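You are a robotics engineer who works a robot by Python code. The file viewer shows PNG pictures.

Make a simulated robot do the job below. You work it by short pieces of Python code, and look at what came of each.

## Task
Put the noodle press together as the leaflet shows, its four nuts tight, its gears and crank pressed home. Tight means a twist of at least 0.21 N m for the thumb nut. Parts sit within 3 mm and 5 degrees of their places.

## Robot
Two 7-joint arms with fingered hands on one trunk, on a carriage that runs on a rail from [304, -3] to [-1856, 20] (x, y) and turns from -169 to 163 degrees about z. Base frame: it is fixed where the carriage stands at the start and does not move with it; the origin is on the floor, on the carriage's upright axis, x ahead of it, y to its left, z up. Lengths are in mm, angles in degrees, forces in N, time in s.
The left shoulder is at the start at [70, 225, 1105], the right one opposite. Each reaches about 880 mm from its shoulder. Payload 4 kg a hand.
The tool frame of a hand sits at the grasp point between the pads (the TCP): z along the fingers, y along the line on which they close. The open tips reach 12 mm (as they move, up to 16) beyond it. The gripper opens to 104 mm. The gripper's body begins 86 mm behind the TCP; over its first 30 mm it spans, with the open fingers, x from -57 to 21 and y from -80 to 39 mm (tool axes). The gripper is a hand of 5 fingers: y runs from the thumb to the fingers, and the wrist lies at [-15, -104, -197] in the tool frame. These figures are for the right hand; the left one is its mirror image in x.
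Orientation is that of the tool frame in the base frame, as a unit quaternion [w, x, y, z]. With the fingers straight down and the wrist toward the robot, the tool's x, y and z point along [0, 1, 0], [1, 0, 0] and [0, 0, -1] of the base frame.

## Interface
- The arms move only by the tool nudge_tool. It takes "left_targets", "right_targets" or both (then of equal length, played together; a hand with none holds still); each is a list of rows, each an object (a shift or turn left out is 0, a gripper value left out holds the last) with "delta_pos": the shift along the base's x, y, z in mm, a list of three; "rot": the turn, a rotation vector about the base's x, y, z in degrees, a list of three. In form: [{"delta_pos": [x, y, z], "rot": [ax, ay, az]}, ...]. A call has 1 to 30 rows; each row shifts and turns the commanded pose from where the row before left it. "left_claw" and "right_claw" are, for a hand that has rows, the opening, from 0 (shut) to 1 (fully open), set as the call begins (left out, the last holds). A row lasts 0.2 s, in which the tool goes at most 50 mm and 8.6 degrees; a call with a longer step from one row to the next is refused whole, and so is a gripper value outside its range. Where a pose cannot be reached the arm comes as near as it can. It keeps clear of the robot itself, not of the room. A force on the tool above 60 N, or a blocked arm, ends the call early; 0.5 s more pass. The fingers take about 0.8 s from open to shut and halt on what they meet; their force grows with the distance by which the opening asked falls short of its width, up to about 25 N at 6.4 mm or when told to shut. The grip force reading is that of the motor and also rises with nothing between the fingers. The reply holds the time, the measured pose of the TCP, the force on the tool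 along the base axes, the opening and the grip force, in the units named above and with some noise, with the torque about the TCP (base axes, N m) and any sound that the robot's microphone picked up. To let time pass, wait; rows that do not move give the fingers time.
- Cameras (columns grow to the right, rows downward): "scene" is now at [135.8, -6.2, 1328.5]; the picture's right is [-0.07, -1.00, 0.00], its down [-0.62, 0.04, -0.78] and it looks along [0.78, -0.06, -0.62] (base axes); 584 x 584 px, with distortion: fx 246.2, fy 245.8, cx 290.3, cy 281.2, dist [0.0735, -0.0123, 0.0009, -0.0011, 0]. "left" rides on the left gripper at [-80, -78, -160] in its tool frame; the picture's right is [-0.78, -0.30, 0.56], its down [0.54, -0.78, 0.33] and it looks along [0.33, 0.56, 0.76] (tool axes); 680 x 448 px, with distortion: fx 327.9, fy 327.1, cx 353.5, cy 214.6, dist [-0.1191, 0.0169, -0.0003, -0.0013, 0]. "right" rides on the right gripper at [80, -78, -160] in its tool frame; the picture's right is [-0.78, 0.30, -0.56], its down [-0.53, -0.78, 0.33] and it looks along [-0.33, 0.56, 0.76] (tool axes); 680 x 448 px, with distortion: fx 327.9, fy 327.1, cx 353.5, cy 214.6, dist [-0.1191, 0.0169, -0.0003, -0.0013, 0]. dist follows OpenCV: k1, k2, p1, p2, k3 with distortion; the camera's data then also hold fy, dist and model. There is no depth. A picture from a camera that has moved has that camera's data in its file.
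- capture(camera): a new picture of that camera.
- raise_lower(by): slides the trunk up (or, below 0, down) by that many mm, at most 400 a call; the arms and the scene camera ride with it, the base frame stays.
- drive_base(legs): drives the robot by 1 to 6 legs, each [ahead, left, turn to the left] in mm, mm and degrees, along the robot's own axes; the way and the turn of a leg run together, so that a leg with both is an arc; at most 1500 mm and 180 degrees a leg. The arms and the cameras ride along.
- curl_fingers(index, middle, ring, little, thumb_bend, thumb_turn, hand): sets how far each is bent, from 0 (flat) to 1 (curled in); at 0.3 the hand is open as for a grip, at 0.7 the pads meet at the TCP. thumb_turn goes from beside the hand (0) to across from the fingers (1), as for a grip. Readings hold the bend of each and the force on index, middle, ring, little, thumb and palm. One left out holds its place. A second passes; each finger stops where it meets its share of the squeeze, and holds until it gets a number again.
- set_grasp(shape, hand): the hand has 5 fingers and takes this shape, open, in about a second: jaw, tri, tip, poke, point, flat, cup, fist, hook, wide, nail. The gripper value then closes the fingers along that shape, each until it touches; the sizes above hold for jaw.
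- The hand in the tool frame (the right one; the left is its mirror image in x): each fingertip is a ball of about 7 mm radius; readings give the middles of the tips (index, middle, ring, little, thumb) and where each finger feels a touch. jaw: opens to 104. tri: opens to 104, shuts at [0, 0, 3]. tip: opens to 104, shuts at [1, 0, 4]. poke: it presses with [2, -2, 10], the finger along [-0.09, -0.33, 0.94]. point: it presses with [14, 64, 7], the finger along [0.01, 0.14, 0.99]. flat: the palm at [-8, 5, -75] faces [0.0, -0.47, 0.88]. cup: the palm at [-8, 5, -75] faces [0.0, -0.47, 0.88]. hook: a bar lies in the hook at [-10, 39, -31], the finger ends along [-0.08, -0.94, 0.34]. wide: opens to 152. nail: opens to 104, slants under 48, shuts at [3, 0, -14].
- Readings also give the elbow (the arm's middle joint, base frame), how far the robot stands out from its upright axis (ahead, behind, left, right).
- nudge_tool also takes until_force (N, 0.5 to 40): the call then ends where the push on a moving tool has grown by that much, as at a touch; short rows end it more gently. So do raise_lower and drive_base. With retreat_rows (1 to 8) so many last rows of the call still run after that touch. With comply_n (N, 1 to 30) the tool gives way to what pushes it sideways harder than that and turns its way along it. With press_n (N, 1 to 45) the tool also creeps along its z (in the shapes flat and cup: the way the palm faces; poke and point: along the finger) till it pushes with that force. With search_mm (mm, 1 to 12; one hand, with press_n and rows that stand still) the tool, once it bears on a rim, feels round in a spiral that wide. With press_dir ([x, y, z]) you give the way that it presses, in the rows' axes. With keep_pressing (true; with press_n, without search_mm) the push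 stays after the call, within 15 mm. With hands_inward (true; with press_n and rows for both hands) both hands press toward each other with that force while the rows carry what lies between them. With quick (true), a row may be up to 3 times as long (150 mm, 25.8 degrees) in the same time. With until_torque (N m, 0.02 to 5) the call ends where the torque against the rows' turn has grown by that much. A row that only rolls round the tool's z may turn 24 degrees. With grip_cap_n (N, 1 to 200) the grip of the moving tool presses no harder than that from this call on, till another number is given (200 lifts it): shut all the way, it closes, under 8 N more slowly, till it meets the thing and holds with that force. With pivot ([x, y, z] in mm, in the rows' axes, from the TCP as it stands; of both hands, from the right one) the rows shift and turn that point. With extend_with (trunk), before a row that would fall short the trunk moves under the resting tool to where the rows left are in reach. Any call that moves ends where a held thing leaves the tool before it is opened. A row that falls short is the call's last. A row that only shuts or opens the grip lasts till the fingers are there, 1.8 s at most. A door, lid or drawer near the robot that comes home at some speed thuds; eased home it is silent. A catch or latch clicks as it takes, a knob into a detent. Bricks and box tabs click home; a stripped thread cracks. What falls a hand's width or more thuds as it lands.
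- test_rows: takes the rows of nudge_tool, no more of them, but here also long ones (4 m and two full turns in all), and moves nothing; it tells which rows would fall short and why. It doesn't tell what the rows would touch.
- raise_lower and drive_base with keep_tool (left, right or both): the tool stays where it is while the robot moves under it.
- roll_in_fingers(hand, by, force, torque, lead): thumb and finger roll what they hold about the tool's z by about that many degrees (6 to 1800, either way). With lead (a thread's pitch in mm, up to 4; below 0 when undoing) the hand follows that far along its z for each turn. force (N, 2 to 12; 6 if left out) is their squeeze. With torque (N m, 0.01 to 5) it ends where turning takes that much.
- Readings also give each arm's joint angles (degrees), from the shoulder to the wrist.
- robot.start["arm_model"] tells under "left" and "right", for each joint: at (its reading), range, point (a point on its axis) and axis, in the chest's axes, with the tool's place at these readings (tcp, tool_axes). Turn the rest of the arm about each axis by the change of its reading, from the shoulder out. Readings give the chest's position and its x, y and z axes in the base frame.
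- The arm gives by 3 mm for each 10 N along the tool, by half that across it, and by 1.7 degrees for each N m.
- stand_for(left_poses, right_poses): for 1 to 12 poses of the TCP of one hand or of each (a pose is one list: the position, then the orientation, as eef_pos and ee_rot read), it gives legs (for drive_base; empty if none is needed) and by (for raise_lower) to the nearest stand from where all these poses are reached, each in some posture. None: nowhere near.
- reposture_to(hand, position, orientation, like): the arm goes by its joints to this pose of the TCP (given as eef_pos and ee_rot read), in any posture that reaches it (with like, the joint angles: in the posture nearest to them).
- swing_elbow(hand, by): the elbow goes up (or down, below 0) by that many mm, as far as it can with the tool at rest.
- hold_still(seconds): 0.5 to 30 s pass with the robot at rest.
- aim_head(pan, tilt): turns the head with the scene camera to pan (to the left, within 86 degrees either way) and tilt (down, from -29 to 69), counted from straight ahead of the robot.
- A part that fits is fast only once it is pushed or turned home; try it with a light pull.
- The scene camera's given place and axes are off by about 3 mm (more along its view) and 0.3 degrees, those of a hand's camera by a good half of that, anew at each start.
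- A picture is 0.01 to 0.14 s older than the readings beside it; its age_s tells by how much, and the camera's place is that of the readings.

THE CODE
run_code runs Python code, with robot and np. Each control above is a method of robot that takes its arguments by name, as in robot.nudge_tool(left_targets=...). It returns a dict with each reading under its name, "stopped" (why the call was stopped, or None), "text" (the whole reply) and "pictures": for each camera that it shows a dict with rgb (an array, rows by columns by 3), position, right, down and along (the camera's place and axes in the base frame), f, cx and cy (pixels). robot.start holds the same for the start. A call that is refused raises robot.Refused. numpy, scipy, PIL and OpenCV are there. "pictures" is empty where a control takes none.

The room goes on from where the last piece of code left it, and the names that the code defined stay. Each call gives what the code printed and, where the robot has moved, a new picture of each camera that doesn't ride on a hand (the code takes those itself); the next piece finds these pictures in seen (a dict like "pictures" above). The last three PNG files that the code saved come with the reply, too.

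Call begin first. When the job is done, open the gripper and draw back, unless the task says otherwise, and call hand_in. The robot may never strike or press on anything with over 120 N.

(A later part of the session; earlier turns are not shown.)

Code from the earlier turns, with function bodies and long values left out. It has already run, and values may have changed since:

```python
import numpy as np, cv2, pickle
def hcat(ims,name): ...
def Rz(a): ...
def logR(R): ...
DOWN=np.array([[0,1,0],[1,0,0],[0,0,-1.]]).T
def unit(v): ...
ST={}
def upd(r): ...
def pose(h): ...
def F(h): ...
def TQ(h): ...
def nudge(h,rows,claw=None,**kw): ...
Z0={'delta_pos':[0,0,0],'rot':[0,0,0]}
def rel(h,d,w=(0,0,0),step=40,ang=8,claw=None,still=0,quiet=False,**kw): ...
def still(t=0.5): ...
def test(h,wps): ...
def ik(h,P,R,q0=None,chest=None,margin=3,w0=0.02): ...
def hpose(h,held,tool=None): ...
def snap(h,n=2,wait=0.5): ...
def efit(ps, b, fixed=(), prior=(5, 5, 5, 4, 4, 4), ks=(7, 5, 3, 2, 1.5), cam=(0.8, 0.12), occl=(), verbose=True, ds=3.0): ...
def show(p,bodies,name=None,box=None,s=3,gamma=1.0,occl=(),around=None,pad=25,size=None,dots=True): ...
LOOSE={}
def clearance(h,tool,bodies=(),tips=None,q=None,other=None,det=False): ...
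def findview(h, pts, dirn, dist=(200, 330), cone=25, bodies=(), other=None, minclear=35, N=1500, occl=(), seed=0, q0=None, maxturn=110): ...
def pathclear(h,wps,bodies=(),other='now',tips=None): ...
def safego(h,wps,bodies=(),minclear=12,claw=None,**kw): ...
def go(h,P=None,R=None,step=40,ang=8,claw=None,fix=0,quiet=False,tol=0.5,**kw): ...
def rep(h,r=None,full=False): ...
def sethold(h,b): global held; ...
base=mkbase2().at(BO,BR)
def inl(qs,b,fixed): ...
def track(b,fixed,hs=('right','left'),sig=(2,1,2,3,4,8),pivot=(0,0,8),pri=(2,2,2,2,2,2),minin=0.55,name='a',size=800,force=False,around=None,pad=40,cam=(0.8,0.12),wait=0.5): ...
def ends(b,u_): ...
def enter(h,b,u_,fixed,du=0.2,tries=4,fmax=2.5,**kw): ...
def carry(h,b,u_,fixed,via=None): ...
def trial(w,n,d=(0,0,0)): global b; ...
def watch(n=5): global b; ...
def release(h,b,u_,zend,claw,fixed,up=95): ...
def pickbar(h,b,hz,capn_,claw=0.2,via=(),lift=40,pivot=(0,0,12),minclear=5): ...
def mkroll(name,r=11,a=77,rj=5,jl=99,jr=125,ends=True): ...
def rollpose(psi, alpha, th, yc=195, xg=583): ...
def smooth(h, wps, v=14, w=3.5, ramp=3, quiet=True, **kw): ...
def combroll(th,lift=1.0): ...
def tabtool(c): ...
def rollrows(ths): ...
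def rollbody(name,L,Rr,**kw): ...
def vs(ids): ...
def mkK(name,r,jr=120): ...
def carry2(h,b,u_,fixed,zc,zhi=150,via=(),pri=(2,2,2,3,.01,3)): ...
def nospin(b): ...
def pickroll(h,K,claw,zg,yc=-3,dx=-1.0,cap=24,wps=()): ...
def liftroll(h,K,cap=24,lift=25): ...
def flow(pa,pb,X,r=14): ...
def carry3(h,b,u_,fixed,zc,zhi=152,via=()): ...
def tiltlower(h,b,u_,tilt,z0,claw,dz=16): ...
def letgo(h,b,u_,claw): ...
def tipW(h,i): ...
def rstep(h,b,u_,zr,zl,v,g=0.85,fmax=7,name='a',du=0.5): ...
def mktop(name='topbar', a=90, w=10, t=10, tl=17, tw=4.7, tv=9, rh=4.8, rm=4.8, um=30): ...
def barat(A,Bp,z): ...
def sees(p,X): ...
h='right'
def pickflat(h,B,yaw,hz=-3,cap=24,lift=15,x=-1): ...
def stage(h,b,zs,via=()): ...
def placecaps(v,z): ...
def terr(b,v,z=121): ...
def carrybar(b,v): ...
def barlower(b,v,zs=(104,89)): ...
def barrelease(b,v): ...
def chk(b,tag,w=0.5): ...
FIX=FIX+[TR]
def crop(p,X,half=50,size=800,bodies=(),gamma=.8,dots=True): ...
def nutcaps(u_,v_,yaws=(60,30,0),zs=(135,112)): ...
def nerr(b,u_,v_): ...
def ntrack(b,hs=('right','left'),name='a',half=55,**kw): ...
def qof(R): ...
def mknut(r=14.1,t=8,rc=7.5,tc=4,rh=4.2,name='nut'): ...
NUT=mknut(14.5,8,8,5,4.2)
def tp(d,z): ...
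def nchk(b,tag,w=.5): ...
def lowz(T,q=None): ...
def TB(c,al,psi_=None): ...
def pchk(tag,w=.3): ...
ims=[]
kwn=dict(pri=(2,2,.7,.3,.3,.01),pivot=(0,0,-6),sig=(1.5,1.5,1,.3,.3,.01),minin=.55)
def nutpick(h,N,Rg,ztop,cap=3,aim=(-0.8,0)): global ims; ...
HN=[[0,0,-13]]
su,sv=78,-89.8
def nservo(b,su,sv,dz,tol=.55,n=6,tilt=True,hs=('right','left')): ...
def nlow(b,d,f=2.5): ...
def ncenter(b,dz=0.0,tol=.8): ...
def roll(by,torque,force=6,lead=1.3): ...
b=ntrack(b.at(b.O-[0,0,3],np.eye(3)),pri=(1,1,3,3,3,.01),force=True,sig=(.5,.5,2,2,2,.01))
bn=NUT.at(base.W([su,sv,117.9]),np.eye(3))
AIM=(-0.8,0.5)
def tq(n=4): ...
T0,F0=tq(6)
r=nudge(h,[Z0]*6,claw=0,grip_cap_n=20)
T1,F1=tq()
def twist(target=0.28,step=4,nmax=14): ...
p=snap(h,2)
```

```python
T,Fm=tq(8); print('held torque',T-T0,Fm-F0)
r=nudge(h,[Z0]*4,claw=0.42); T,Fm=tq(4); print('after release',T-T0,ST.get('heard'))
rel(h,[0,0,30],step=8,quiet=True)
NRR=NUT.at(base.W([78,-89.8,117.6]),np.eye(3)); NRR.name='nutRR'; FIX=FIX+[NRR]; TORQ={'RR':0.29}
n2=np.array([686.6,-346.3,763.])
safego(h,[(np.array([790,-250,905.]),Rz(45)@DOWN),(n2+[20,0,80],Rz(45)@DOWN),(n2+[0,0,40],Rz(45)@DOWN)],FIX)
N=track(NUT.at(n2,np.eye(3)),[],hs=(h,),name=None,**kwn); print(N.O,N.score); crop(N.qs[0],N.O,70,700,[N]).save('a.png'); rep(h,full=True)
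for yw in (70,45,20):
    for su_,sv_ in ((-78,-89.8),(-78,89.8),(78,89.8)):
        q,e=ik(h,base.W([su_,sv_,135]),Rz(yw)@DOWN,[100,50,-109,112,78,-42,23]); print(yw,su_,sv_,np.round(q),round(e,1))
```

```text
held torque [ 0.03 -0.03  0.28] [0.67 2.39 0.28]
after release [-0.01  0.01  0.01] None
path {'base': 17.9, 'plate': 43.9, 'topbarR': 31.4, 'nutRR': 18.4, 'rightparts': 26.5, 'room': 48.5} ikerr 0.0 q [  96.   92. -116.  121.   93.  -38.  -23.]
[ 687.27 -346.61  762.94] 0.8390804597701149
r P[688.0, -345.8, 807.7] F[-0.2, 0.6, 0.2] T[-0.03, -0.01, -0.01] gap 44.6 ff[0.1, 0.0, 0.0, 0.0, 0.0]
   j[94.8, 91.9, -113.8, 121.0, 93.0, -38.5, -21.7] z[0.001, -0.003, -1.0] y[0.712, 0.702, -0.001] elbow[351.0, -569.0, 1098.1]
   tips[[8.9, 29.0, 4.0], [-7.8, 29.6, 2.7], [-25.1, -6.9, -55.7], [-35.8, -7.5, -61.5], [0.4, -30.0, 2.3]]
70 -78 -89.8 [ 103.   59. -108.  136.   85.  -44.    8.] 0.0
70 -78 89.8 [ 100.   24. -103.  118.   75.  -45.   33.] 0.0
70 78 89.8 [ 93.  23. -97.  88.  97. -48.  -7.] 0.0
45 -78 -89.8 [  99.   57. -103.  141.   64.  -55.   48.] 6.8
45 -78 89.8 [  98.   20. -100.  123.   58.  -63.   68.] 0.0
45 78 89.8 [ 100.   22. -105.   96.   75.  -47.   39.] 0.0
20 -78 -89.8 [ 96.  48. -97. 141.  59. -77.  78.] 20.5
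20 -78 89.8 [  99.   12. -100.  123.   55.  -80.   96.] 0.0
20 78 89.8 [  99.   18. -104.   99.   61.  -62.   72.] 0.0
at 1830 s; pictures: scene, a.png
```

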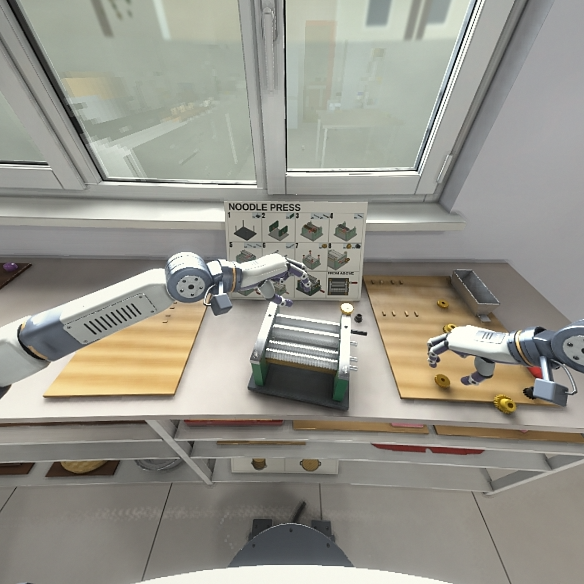

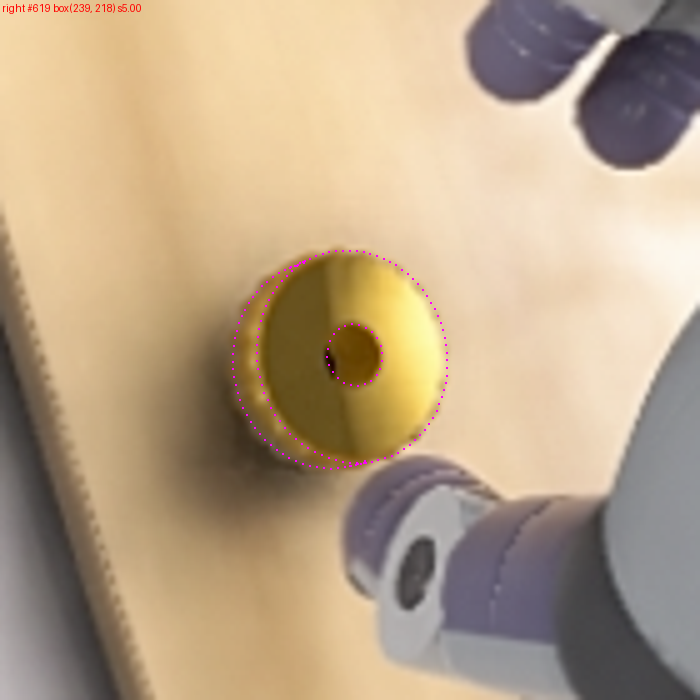

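```python
su,sv=-78,-89.8
oth=nutcaps(su,sv,yaws=(95,70))
pts=base.W([[su,sv,135],[su,sv,100],[su-10,sv+15,104]])
cand=[]
for dn in ([-0.5,0.65,0.55],[-0.3,0.75,0.55],[-0.55,0.7,0.35]):
    cand.append(findview('left',pts,unit(np.array(dn)),(200,300),14,FIX,oth,30,N=1500,maxturn=150))
```

```text
no view 0 0
no view 0 0
no view 0 0
at 1830 s; pictures: none, as the robot has not moved
```

```python
cand=[]
for dn in ([-0.5,0.65,0.55],[-0.3,0.75,0.55],[-0.55,0.7,0.35]):
    for seed in (0,1):
        T=findview('left',pts,unit(np.array(dn)),(220,310),12,FIX,None,30,N=700,maxturn=140,seed=seed)
        if T is not None: print('    ->',len(cand),clearance('left',T,FIX,other=oth,det=True),test('left',[T])[:40].split('\n')[0]); cand.append(T)
```

```text
view [661. -55. 900.] rot [-45. -29. -43.] cam [529.  60. 980.] q [ 12.  33. -41. 134.  39. -31.  23.] {'base': 43.7, 'plate': 46.6, 'cutter': 49.4, 'topbar': 53.4, 'topbarR': 40.8}
    -> 0 {'base': 43.7, 'plate': 46.6, 'cutter': 49.4, 'topbar': 53.4, 'topbarR': 40.8, 'other': -16.6} every row is in reach
view [697. -29. 901.] rot [-29. -25. -45.] cam [ 560.   58. 1005.] q [ 31.  40. -49. 134.  36. -44.  34.] {'base': 47.3, 'cutter': 38.0, 'cutter2': 46.9, 'topbar': 54.0}
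    -> 1 {'base': 47.3, 'cutter': 38.0, 'cutter2': 46.9, 'topbar': 54.0, 'other': 13.3} every row is in reach
view [717. -18. 907.] rot [-25. -27. -43.] cam [ 571.   56. 1008.] q [ 33.  39. -49. 133.  33. -46.  35.] {'base': 44.3, 'plate': 58.6, 'cutter': 42.0, 'cutter2': 44.8, 'topbar': 50.8}
    -> 2 {'base': 44.3, 'plate': 58.6, 'cutter': 42.0, 'cutter2': 44.8, 'topbar': 50.8, 'other': 32.9} every row is in reach
view [730. -15. 898.] rot [-20. -23. -53.] cam [ 593.   67. 1006.] q [ 47.  44. -60. 128.  47. -42.  26.] {'base': 40.0, 'plate': 46.5, 'comb': 57.9, 'cutter': 36.7, 'cutter2': 34.6, 'roller': 45.1, 'topbar': 38.1}
    -> 3 {'base': 40.0, 'plate': 46.5, 'comb': 57.9, 'cutter': 36.7, 'cutter2': 34.6, 'roller': 45.1, 'topbar': 38.1, 'other': 39.6} every row is in reach
view [657. -52. 896.] rot [-49. -41. -47.] cam [518.  75. 936.] q [ 44.  49. -84. 129. 109.  21. -40.] {'base': 30.4, 'plate': 43.6, 'cutter': 43.7, 'cutter2': 57.5, 'topbar': 34.9, 'topbarR': 39.4}
    -> 4 {'base': 30.4, 'plate': 43.6, 'cutter': 43.7, 'cutter2': 57.5, 'topbar': 34.9, 'topbarR': 39.4, 'other': -11.9} every row is in reach
view [693. -24. 897.] rot [-34. -37. -46.] cam [543.  76. 963.] q [ 14.  37. -39. 133.  38. -29.  16.] {'base': 34.9, 'plate': 46.7, 'comb': 52.7, 'cutter': 30.4, 'cutter2': 40.8, 'topbar': 37.4}
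    -> 5 {'base': 34.9, 'plate': 46.7, 'comb': 52.7, 'cutter': 30.4, 'cutter2': 40.8, 'topbar': 37.4, 'other': 15.6} every row is in reach
at 1830 s; pictures: scene
```

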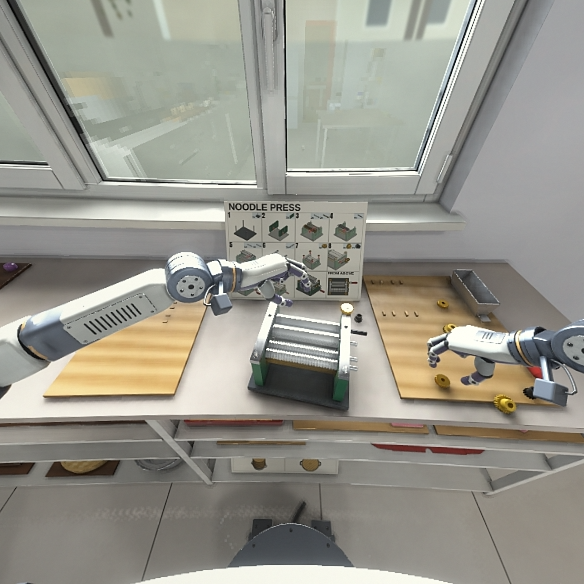

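```python
VL3=cand[2]; safego('left',[VL3],FIX,minclear=15); rep('left',full=True)
q,e=ik(h,base.W([su,sv,143]),Rz(65)@DOWN,[100,50,-109,112,78,-42,23]); print(np.round(q),e)
def nutpick(h,N,Rg,ztop,cap=3,aim=(-0.5,0.3)):
    global ims
    N=NUT.at([N.O[0],N.O[1],ztop],np.eye(3)); off=Rg@[aim[0],aim[1],0]
    go(h,N.O+[0,0,28],Rg,step=10,claw=0.42,quiet=True); go(h,N.O-off+[0,0,12],Rg,step=4,fix=1,until_force=4,quiet=True)
    b=track(N,[],hs=(h,),name=None,**kwn); assert b.score>.5,b.score
    go(h,b.O-off+[0,0,4],Rg,step=3,until_force=4,quiet=True)
    for i in range(3):
        b=track(b.at([b.O[0],b.O[1],ztop],np.eye(3)),[],hs=(h,),name=None,**kwn); e=intool(b)-[aim[0],aim[1],0]; print('off',np.round(e,1),'%.2f'%b.score)
        if abs(e[0])<1.1 and abs(e[1])<2: break
        rel(h,Rg@[e[0]*.6,e[1]*.6,0],step=2,quiet=True,until_force=4)
    r=rel(h,[0,0,ztop-4-pose(h)[0][2]],step=1,until_force=4,quiet=True); print('touch at',pose(h)[0][2],bool(r['stopped']),F(h))
    rel(h,[0,0,0.4],step=1,quiet=True)
    r=nudge(h,[Z0]*14,claw=0,grip_cap_n=cap); ims=[]; b=nchk(b,'closed'); hd=sethold(h,b)
    r=rel(h,[0,0,8],step=2,quiet=True); b=nchk(b.at(*hpose(h,hd)),'up',1); print([ST[h+'_fingertips'][i] for i in (0,1,4)],intool(b)); hcat(ims,'a'); return b
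def toolof(p,hh='right'):
    sx=1 if hh=='right' else -1
    M=np.array([[-0.78,0.30*sx,-0.56*sx],[-0.53*sx,-0.78,0.33],[-0.33*sx,0.56,0.76]]).T
    return M
# mount of the right camera from averaged readings
Ms=[];Cs=[]
for i in range(8):
    p=robot.capture(camera='right')['pictures']['right']; r=nudge(h,[Z0]); P,R=pose(h)
    Ms.append(R.T@np.array([p['right'],p['down'],p['along']]).T); Cs.append(R.T@(np.array(p['position'])-P))
MOUNT=(np.mean(Cs,0),np.mean(Ms,0)); print(MOUNT,np.std(Cs,0))
def intool(b,i=0):
    p=b.qs[i]; A=np.array([p['right'],p['down'],p['along']]); return MOUNT[0]+MOUNT[1]@(A@(b.O-np.array(p['position'])))
b=nutpick(h,N,Rz(55)@DOWN,762.6)
```

```text
path {'roller': 52.6, 'topbar': 49.3, 'base': 44.3, 'plate': 58.6, 'cutter': 42.0, 'cutter2': 44.8} ikerr 0.0 q [ 36.  41. -53. 133.  32. -44.  39.]
l P[716.1, -21.7, 907.6] F[-0.1, 0.3, -0.4] T[0.01, 0.03, 0.01] gap 36.5 ff[0.0, 0.0, 0.0, 0.1, 0.0]
   j[37.8, 42.1, -55.2, 133.3, 29.5, -43.7, 42.1] z[0.237, -0.534, -0.811] y[0.639, -0.543, 0.545] elbow[510.9, 437.7, 905.7]
   tips[[-9.4, 24.8, 4.0], [8.8, 25.1, 4.8], [25.4, -7.5, -55.0], [36.9, -7.5, -61.7], [0.0, -26.1, 3.0]]
[ 105.   59. -108.  137.   81.  -45.   17.] 0.003026318897605772
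(array([  81.55,  -77.09, -160.07]), array([[-0.78, -0.54, -0.33],
       [ 0.3 , -0.78,  0.55],
       [-0.56,  0.33,  0.76]])) [0.06 0.07 0.05]
off [ 5.2 -0.1  2.6] 0.71
off [0.9 0.4 3.4] 0.80
r P[683.2, -346.5, 760.7] F[-0.6, -0.1, -0.2] T[0.02, -0.03, -0.01] gap 37.6 ff[0.0, 0.0, 0.0, 0.0, 0.3]
   STOP=stopped in row 9 (right hand) by asked force :: 
touch at 760.7 True [-0.6 -0.1 -0.2]
closed in tool [-3.2 -0.4  1.3] tilt [0.6 0.8] 0.84 gap 18.6 ff [0.9, 2.6, 4.3] touch [[6.8, 8.7, 4.7], [-6.8, 11.9, 4.6], [-1.3, -18.2, 5.0]]
up in tool [-3.8 -1.3  1.4] tilt [-0.6  2.2] 0.89 gap 21.7 ff [0.8, 2.7, 3.2] touch [[6.2, 9.3, 4.2], [-7.1, 12.5, 3.6], [-2.1, -15.3, 2.3]]
[[9.5, 14.2, 4.4], [-9.4, 17.1, 4.0], [-0.1, -22.6, 3.3]] [-0.07 -1.79 -1.99]
at 1849 s; pictures: scene, a.png
```

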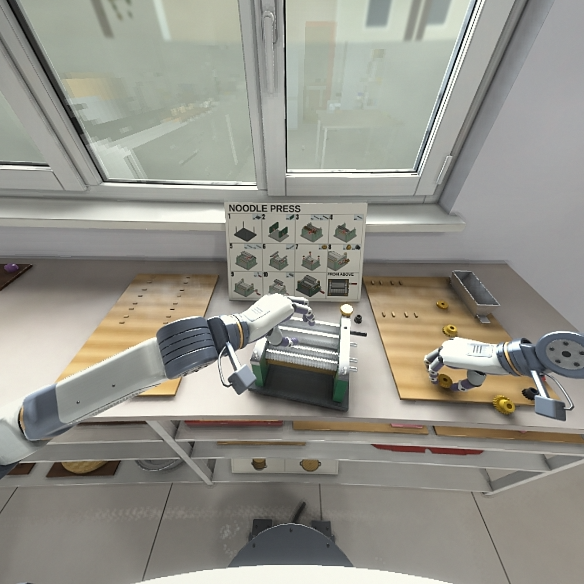

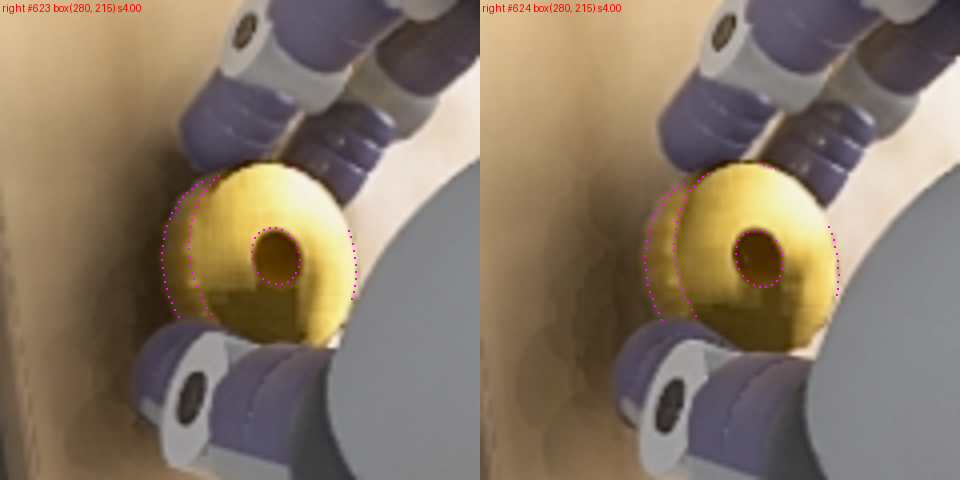

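```python
hd=sethold(h,b); r=rel(h,[0,0,-10],step=1,until_force=3); N=NUT.at(hpose(h,hd)[0],np.eye(3)); r=nudge(h,[Z0]*3,claw=0.42); rel(h,[0,0,12],step=6,quiet=True)
Ms=[];Cs=[]
for d in ([3,0,3],[-6,0,0],[3,3,0],[0,-6,0],[0,3,4],[2,2,-4],[-2,-2,2],[0,0,3]):
    rel(h,d,step=6,quiet=True); p=snap(h,1); P,R=pose(h)
    Ms.append(R.T@np.array([p['right'],p['down'],p['along']]).T); Cs.append(R.T@(np.array(p['position'])-P))
MOUNT=(np.mean(Cs,0),np.mean(Ms,0)); print(np.round(MOUNT[0],2),np.round(MOUNT[1],4),np.std(Cs,0))
print(intool(b))
```

```text
r P[683.2, -347.2, 762.2] F[0.2, -0.6, -0.3] T[-0.02, -0.04, 0.0] gap 21.7 ff[0.9, 2.8, 0.1, 0.0, 3.4]
[  77.86  -76.53 -157.57] [[-0.77 -0.54 -0.34]
 [ 0.3  -0.78  0.56]
 [-0.56  0.33  0.76]] [1.15 0.99 0.73]
[-4.34 -0.97  0.08]
at 1862 s; pictures: scene
```

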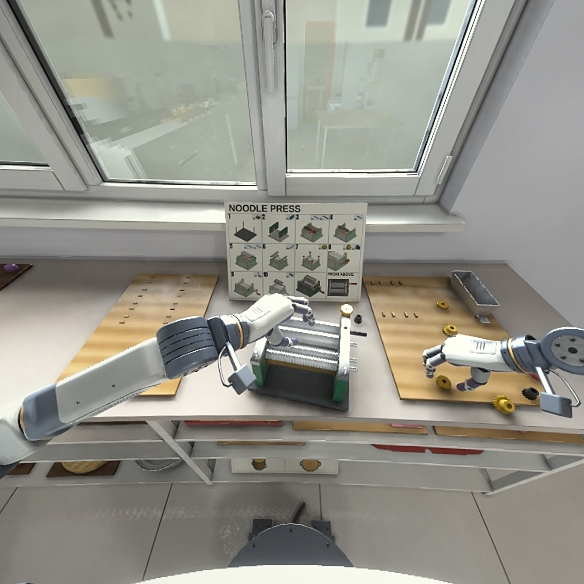

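```python
b=nutpick(h,N,Rz(55)@DOWN,762.6,aim=(-1.3,0.5))
```

```text
off [-1.  -2.   3.2] 0.75
off [-0.6 -0.9  3.7] 0.79
r P[684.3, -348.5, 761.7] F[0.1, -0.3, 0.5] T[-0.02, -0.03, -0.01] gap 43.3 ff[0.0, 0.1, 0.0, 0.0, 0.3]
   STOP=stopped in row 7 (right hand) by asked force :: 
touch at 761.7 True [ 0.1 -0.3  0.5]
closed in tool [-3.5 -0.7 -0.4] tilt [-2.2  0.4] 0.94 gap 18.4 ff [2.6, 2.6, 6.4] touch [[6.5, 10.1, 4.0], [-7.5, 12.3, 3.2], [-1.1, -18.2, 5.7]]
up in tool [-2.7 -1.8  0. ] tilt [-3.3  0.7] 0.88 gap 18.0 ff [2.2, 2.4, 4.2] touch [[5.8, 10.3, 4.3], [-7.2, 12.3, 4.1], [-1.0, -14.7, 4.1]]
[[9.2, 15.4, 4.1], [-8.6, 17.6, 3.5], [0.1, -21.1, 4.1]] [-2.75 -0.93  0.1 ]
at 1878 s; pictures: scene, a.png
```

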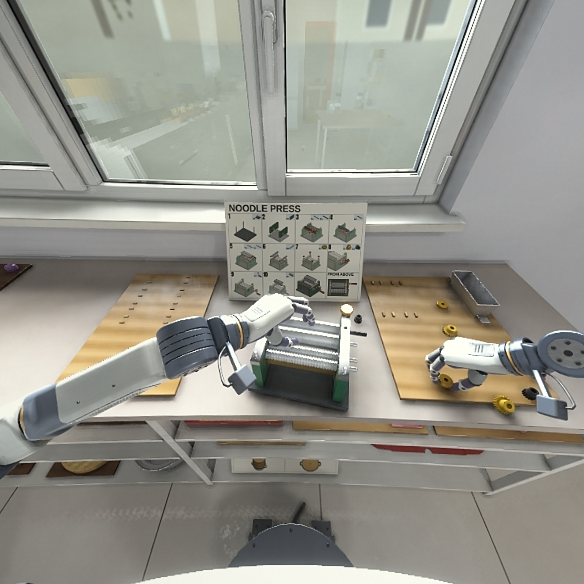

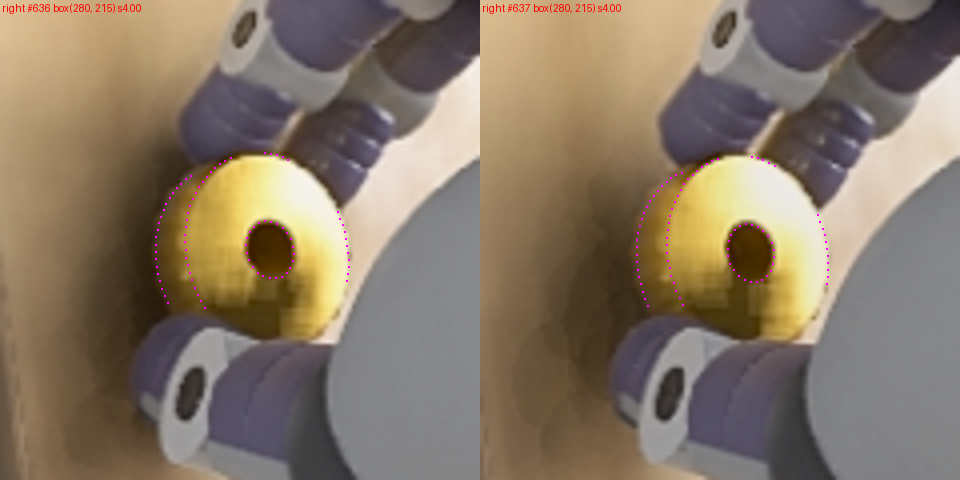

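```python
ims=[]; b=nchk(b,'wait',4); assert b.score>.6
def ncarry(b,su,sv,yw,via):
    hd=sethold(h,b); Rp=Rz(yw)@DOWN; Pt=base.W([su,sv,121+13+8])-Rp@hd[0]
    wps=[(np.array(P_,float),Rz(y_)@DOWN) for P_,y_ in via]+[(Pt,Rp)]
    c,e=pathclear(h,wps,FIX); t=test(h,wps); assert c>5 and 'every row' in t,(c,t)
    r=smooth(h,wps,v=13,w=3); rep(h,r); assert not r['stopped']
    b=ntrack(b.at(*hpose(h,hd))); nerr(b,su,sv); return b
b=ncarry(b,su,sv,65,[([740,-290,785],58),([715,-200,903],65)])
```

```text
wait in tool [-2.3 -1.4  0.1] tilt [-2.2  1.5] 0.89 gap 17.8 ff [2.2, 2.6, 4.3] touch [[5.6, 9.8, 5.9], [-7.3, 12.4, 3.9], [-0.8, -14.9, 4.1]]
path {'room': 20.4, 'rightparts': -1.7, 'roller2': 40.7, 'roller': 54.6, 'topbarR': 25.1, 'plate': 37.4, 'cutter2': 54.7, 'base': 12.5, 'cutter': 51.9, 'other': 45.5} ikerr 0.0 q [ 101.   59. -105.  137.   80.  -47.   18.]
Traceback (most recent call last):
  File "code302", line 8, in <module>
    b=ncarry(b,su,sv,65,[([740,-290,785],58),([715,-200,903],65)])
  File "code302", line 5, in ncarry
    c,e=pathclear(h,wps,FIX); t=test(h,wps); assert c>5 and 'every row' in t,(c,t)
                                                    ^^^^^^^^^^^^^^^^^^^^^^^^
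AssertionError: (-1.7, 'every row is in reach\nright fingertips at the last pose, as now bent (base frame): [[646.0, -85.0, 896.0], [662.0, -91.0, 897.0], [668.0, -119.0, 962.0], [677.0, -124.0, 967.0], [638.0, -121.0, 898.0]]')
at 1882 s; pictures: scene
```

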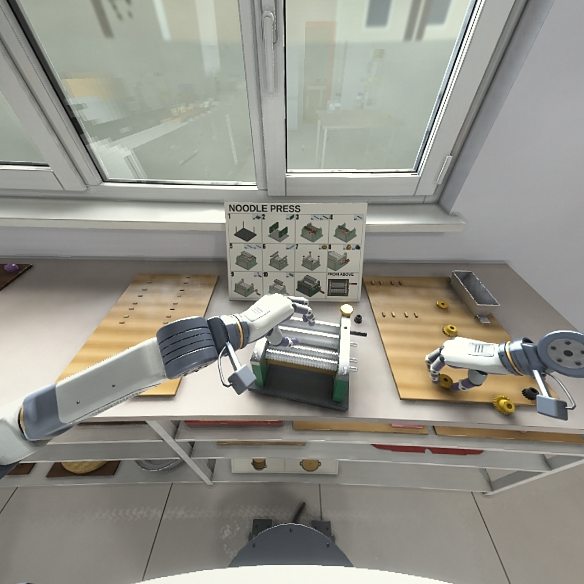

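```python
RP=LOOSE['rightparts']; print([(np.round(x[0]).tolist(),np.round(x[1]).tolist()) for x in RP.boxes], RP.O, len(RP.cyls))
def droploose(X):
    RP.boxes[:]=[x for x in RP.boxes if not (np.all(np.array(x[0])[:2]<=np.array(X)[:2]-RP.O[:2]) and np.all(np.array(x[1])[:2]>=np.array(X)[:2]-RP.O[:2]) and (x[1][0]-x[0][0])<60)]
droploose([686.6,-346.3]); droploose([775.5,-218.7]); print(len(RP.boxes))
b=ncarry(b,su,sv,65,[([740,-290,785],58),([715,-200,903],65)])
```

```text
[([625.0, -590.0, 744.0], [850.0, -420.0, 778.0]), ([660.0, -365.0, 744.0], [705.0, -328.0, 765.0]), ([860.0, -235.0, 744.0], [895.0, -180.0, 761.0]), ([758.0, -235.0, 744.0], [792.0, -200.0, 756.0]), ([908.0, -473.0, 744.0], [942.0, -440.0, 765.0]), ([960.0, -628.0, 744.0], [994.0, -594.0, 755.0])] [0. 0. 0.] 0
4
path {'room': 20.4, 'rightparts': 56.0, 'roller2': 40.7, 'roller': 54.6, 'topbarR': 25.1, 'plate': 37.4, 'cutter2': 54.7, 'base': 12.5, 'cutter': 51.9, 'other': 45.5} ikerr 0.0 q [ 101.   59. -105.  137.   80.  -47.   18.]
r P[648.2, -104.7, 903.3] F[-0.1, 0.6, -0.6] T[-0.06, -0.01, -0.03] gap 17.9 ff[2.0, 2.7, 0.0, 0.1, 4.3]
nut bottom - stud top [-0.1 -1.1 11.1] tilt [2.7 0.9] inl 0.84 in tool [-1.7 -0.5 -0.3] F [-0.2 -0.1 -1.1]
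at 1891 s; pictures: scene, a.png
```

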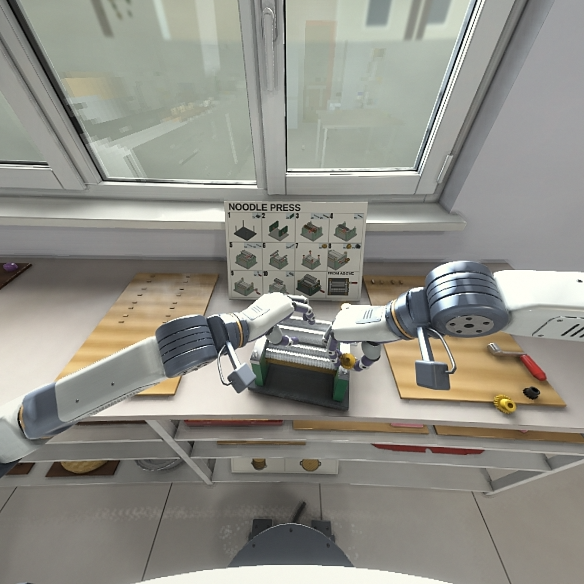

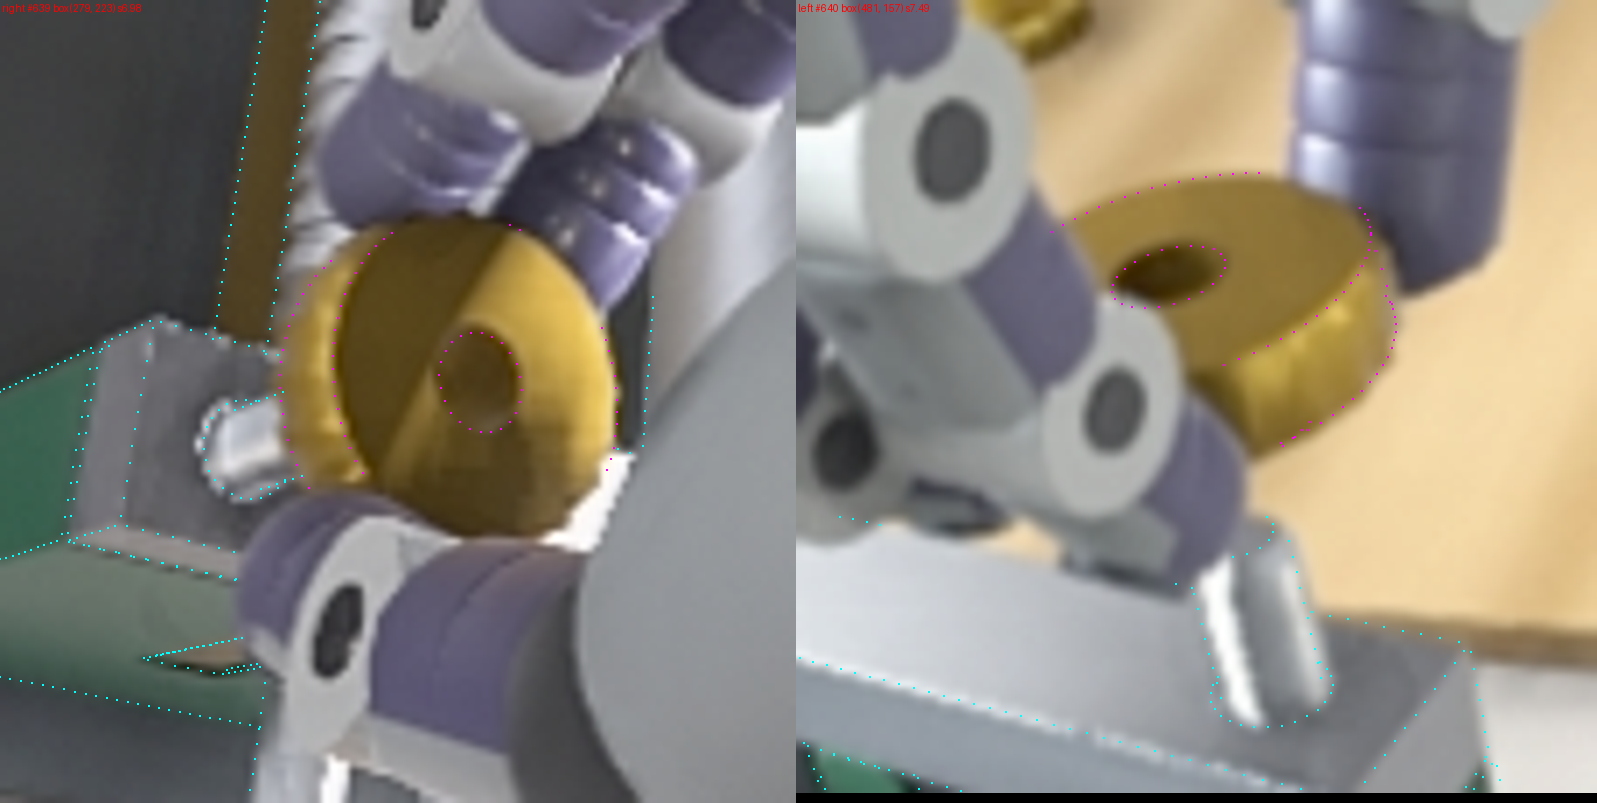

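```python
b=nservo(b,su,sv,2.5,tol=.6); print(b.ok)
if b.ok: b,r=nlow(b,6.5,3)
```

```text
nut bottom - stud top [ 0.2 -1.   2.6] tilt [1.3 0.7] inl 0.85 in tool [-1.2 -0.1 -0.7] F [ 0.4 -0.9 -0.5]
nut bottom - stud top [0.6 0.9 2.7] tilt [0.7 0.4] inl 0.83 in tool [-1.9 -0.7 -0.8] F [ 0.5  0.  -0.4]
nut bottom - stud top [-0.6  0.4  1.4] tilt [1.1 0.5] inl 0.84 in tool [-1.3 -0.3 -0.7] F [0.5 0.3 0.3]
True
r P[647.6, -103.1, 890.6] F[-0.9, -0.5, -0.8] T[0.02, 0.02, 0.01] gap 18.3 ff[2.2, 2.5, 0.1, 0.1, 4.4]
   STOP=stopped in row 8 (right hand) by asked force :: 
mean F [-0.27, -0.11, -0.54]
nut bottom - stud top [-0.4 -0.1 -1.1] tilt [2.4 0.4] inl 0.87 in tool [-2.4 -0.7 -0.9] F [ 0.   0.7 -0.5]
[[5.5, 10.1, 5.7], [-6.7, 11.0, 3.9], [-0.8, -14.7, 3.1]] None
at 1897 s; pictures: scene, a.png
```

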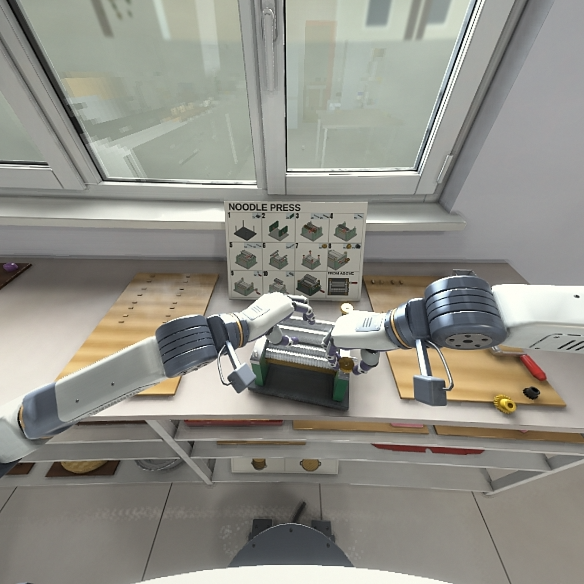

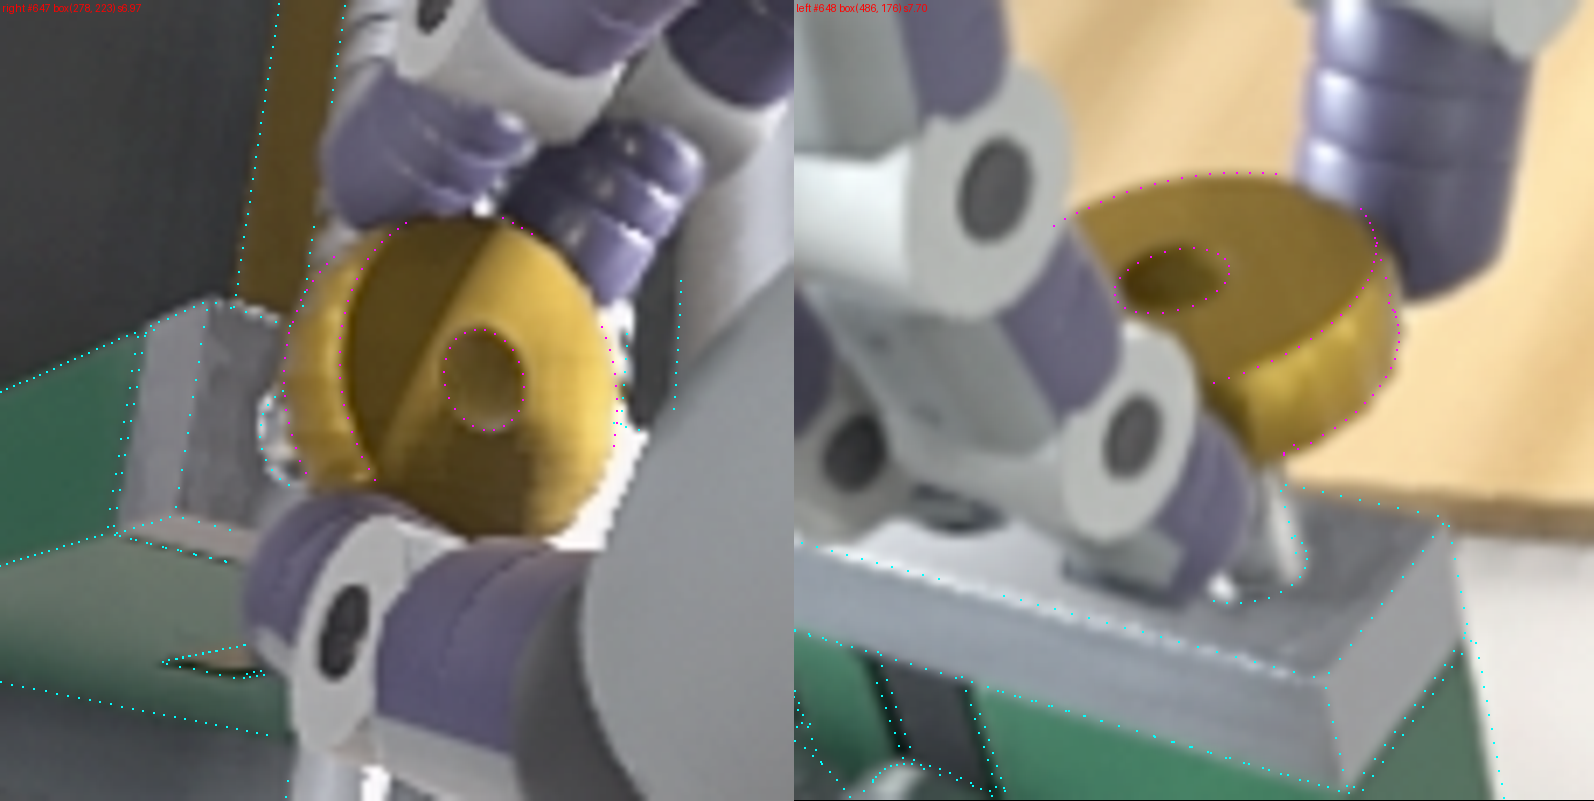

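```python
b,r=nlow(b,4,3.5)
if base.L(b.W(HN))[0][2]<121-3: b,r=nlow(b,5,3.5)
```

```text
r P[647.9, -104.0, 887.0] F[-0.8, 0.1, -0.4] T[0.0, 0.0, 0.0] gap 18.3 ff[2.1, 2.6, 0.0, 0.0, 4.3]
mean F [0.05, -0.03, -0.41]
nut bottom - stud top [-0.4 -0.2 -4.6] tilt [2.2 0.3] inl 0.84 in tool [-1.8 -0.3 -0.8] F [-0.5 -0.7 -2.1]
[[5.9, 9.9, 4.5], [-7.1, 11.3, 3.4], [-0.9, -15.0, 4.3]] None
r P[648.7, -103.2, 882.0] F[-0.9, 0.3, -1.0] T[0.0, 0.04, -0.01] gap 18.3 ff[2.3, 2.4, 0.0, 0.0, 4.5]
mean F [-0.68, 0.12, -0.19]
nut bottom - stud top [ -0.7  -0.1 -10.1] tilt [ 3.4 -0.4] inl 0.90 in tool [-1.4 -1.4 -0.6] F [-1.1 -0.1 -0.8]
[[6.2, 9.7, 5.7], [-7.2, 12.4, 4.8], [-1.1, -15.5, 4.2]] None
at 1902 s; pictures: scene, a.png
```

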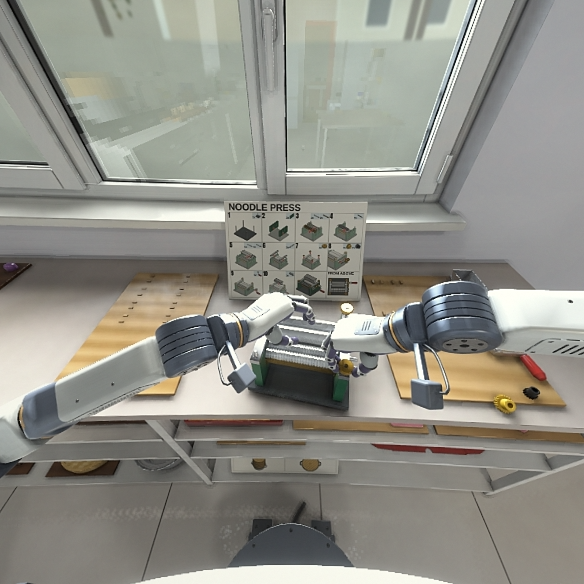

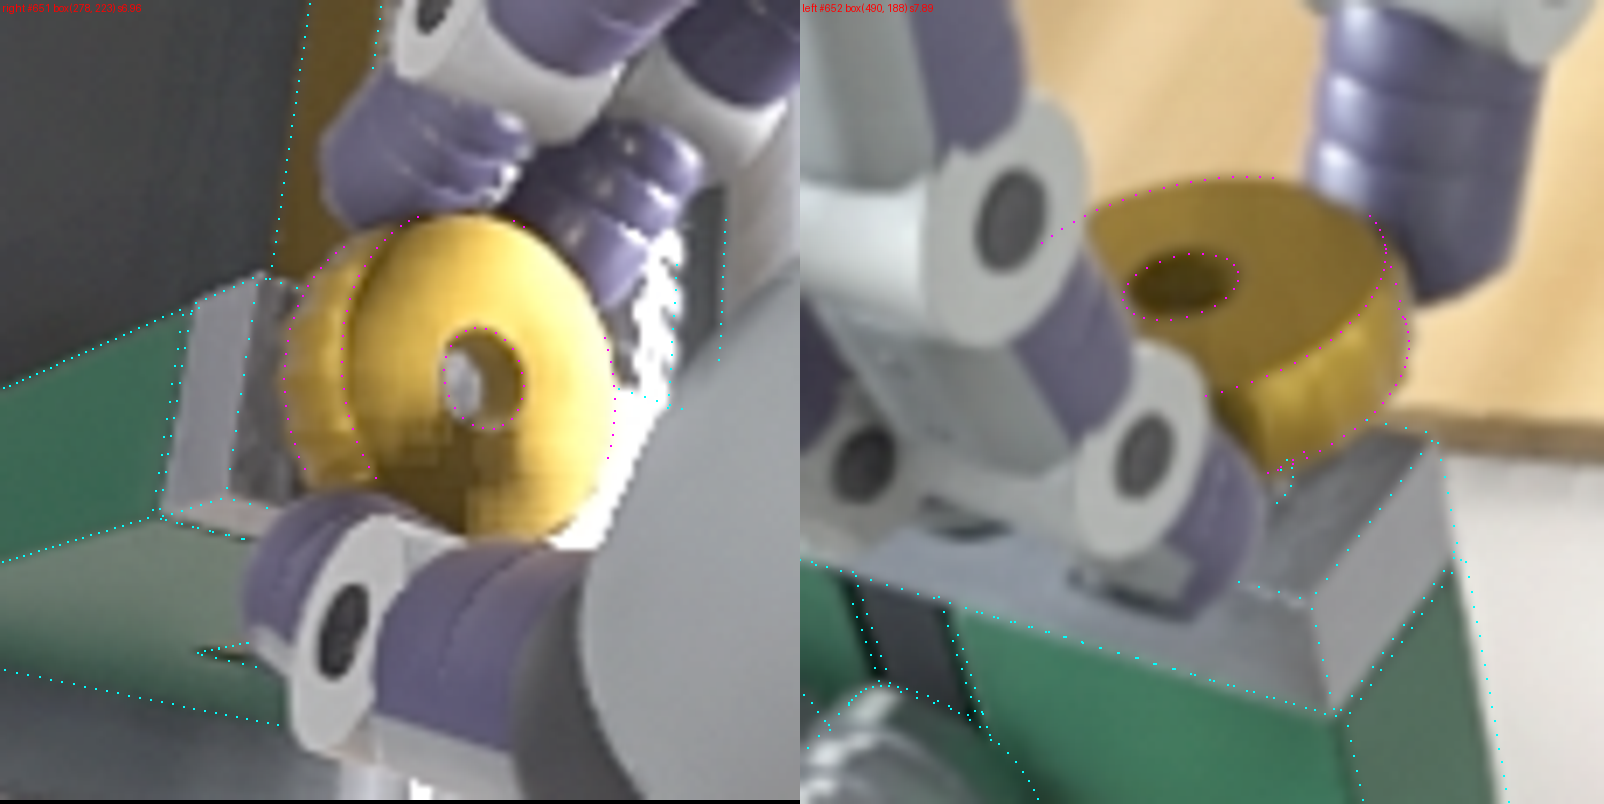

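```python
def ncenter(b,dz=0.0,tol=1.1,yw=None):
    for i in range(4):
        P,R=pose(h); R_=Rz(np.degrees(np.arctan2(R[1,1],R[0,1])) if yw is None else yw)@DOWN
        still(.5); p=snap(h,2); b1,qs=efit([p],b,[],prior=(3,3,.3,.2,.2,.01),cam=(.01,.01),verbose=False); b1.qs=[p]
        e=intool(b1)-[AIM[0],AIM[1],dz]; print('centre err (tool)',np.round(e,1),'%.2f'%inl(qs,b1,[]))
        if np.abs(e[:2]).max()<tol and abs(e[2])<1.2: break
        rel(h,R@e*(.9 if np.linalg.norm(e)>4 else .6),logR(R_@R.T)*.8,step=3,quiet=True,until_force=4)
AIM=(-1.2,0.5)
def nseat(b):
    b=ntrack(b,pri=(1,1,2,2,2,.01),force=True,sig=(.5,.5,2,2,2,.01)); e=nerr(b,su,sv); return b,e[2]
def runnut(b):
    r=nudge(h,[Z0]*4,claw=0.42); b,z=nseat(b)
    rel(h,[0,0,12],step=4,quiet=True)
    r=robot.set_grasp(shape='tip',hand=h); upd(r); r=nudge(h,[Z0]*3,claw=0.36,grip_cap_n=200)
    for i in range(5):
        ncenter(NUT.at(base.W([su,sv,134+z]),np.eye(3)))
        r=roll(480,0.1,lead=1.5); done='torque' in r['text'].split('strokes')[-1]
        b,z=nseat(b.at(base.W([su,sv,max(117.6,134+z-2)]),np.eye(3)))
        if done or 'stopped' in r['text'].split('strokes')[-1] or ST.get('heard'): break
        nudge(h,[Z0]*2,claw=0.36)
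    return b,z
b,z=runnut(b)
```

```text
coarse [-0.1 -0.5 -1.9 -1.4  1.6  0. ]
inliers 0.91, after search 0.89
nut bottom - stud top [ -1.2  -0.2 -11. ] tilt [ 3.8 -0.2] inl 0.91 in tool [-0.8 -1.7  0.5] F [1.1 0.5 0.1]
centre err (tool) [-0.7 -0.4 13.4] 0.74
centre err (tool) [ 1.1 -1.1 -0.9] 0.78
centre err (tool) [ 1.  -0.6  0. ] 0.67
fingers rolled: 478.0|strokes: 12 | P [ 648.3 -104.7  880.9] F [ 0.1 -0.3 -0.5] T [ 0.    0.02 -0.01]
coarse [-0.4  0.1 -0.6  0.7 -1.8  0. ]
inliers 0.86, after search 0.70
nut bottom - stud top [ -0.9  -0.2 -13.4] tilt [2.9 0.5] inl 0.86 in tool [-0.8  0.1  1.6] F [0.3 0.  0.1]
centre err (tool) [ 0.7 -0.5  0.6] 0.64
fingers rolled: 479.0|strokes: 13 | P [ 647.  -104.7  877.6] F [-0.6  0.   0. ] T [-0.01 -0.05  0.  ]
coarse [-0.5  0.4 -0.6  1.1  2.6 -0. ]
inliers 0.74, after search 0.87
nut bottom - stud top [ -1.   -0.2 -15.7] tilt [3.5 0.7] inl 0.87 in tool [-1.9  0.7  0.7] F [ 0.5 -0.6  0. ]
centre err (tool) [ 0.5 -0.6  1.2] 0.71
centre err (tool) [-0.3 -0.2 -0.1] 0.70
fingers rolled: 263.0|strokes: 8|stopped: the twist at the wrist rose to the torque asked for | P [ 648.6 -105.   875.8] F [-0.3 -0.6  0.1] T [0.02 0.01 0.01]
coarse [-0.6  0.5 -1.2 -2.5 -1.7  0. ]
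inliers 0.81, after search 0.76
nut bottom - stud top [ -0.4  -0.2 -16.5] tilt [0.6 0.2] inl 0.81 in tool [ 0.1 -0.4 -0.2] F [ 0.4  0.1 -0.8]
at 2015 s; pictures: scene, a.png
```

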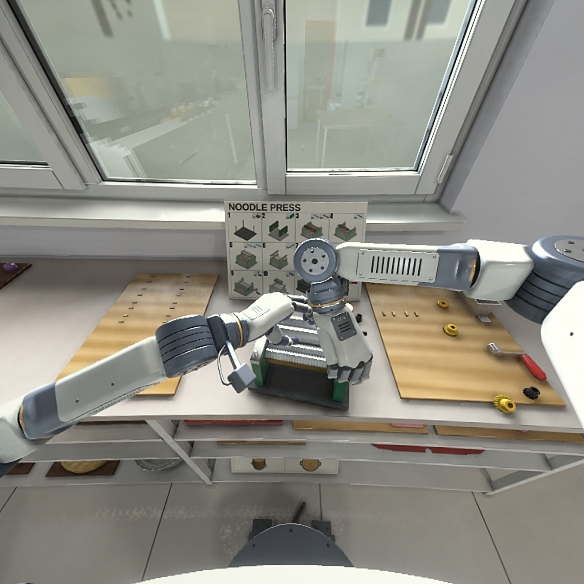

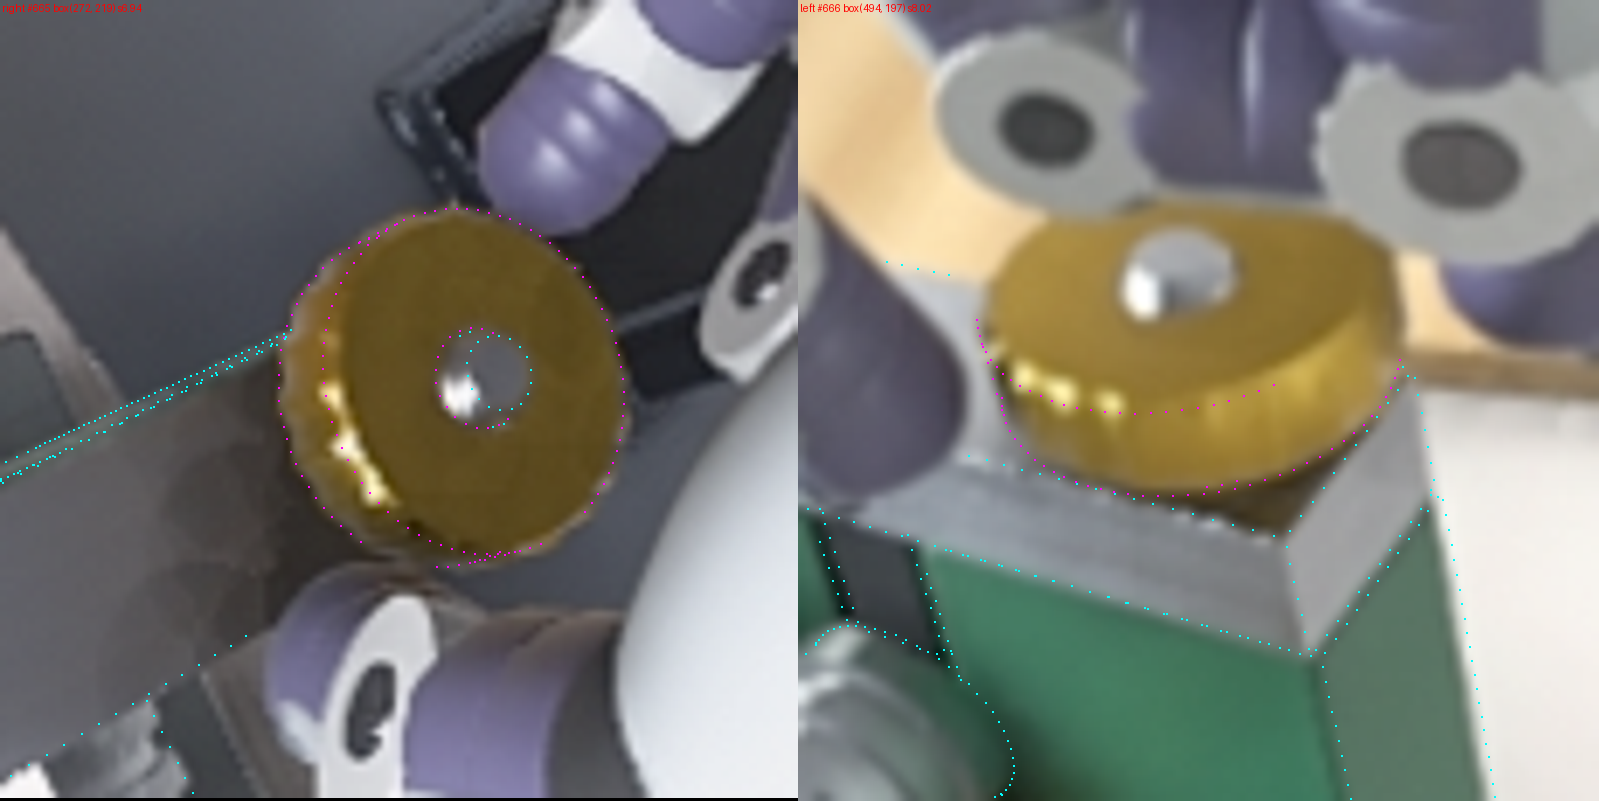

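```python
rep(h,full=True); print(ST.get('heard'),ST["right joints allow a turn about the tool's z of"], clearance(h,pose(h),FIX,det=True), F('left'))
def yawof(h='right'): R=pose(h)[1]; return np.degrees(np.arctan2(R[1,1],R[0,1]))%360
print(yawof())
nudge(h,[Z0]*2,claw=0.42); rel(h,[0,0,22],step=4,quiet=True,until_force=4)
P=pose(h)[0]; y0=yawof(); wps=[(P,Rz(y_)@DOWN) for y_ in np.linspace(y0,102,4)[1:]]
print(pathclear(h,wps,FIX),test(h,wps)[:200])
```

```text
r P[648.6, -105.1, 875.9] F[0.4, 0.1, -0.8] T[-0.03, -0.01, 0.01] gap 33.3 ff[0.0, 0.0, 0.0, 0.0, 0.0]
   j[88.2, 25.1, -93.2, 104.5, 117.8, -108.5, -122.1] z[0.004, -0.009, -1.0] y[-0.898, -0.441, 0.001] elbow[660.1, -351.3, 1093.7]
   tips[[0.3, 24.5, 3.6], [-9.5, -4.1, -46.7], [-25.2, -7.1, -54.8], [-36.9, -7.9, -62.3], [0.0, -25.2, 2.8]]
None [20.0, -210.0] {'base': 11.4, 'plate': 13.8, 'comb': 41.1, 'cutter': 26.7, 'cutter2': 35.1, 'roller': 59.7, 'topbarR': 2.0} [-0.4  0.7  0.5]
206.14684403912463
path {'base': 20.2, 'plate': 35.4, 'cutter': 47.8, 'cutter2': 51.5, 'topbarR': 22.9, 'other': 31.8} ikerr 0.0 q [ 107.   53. -112.  125.  120.  -48.  -45.]
(20.2, 0.004173969630124663) every row is in reach
right fingertips at the last pose, as now bent (base frame): [[642.0, -76.0, 894.0], [658.0, -106.0, 945.0], [674.0, -106.0, 953.0], [686.0, -105.0, 960.0], [654.0, -134.0, 895.0
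at 2017 s; pictures: scene
```

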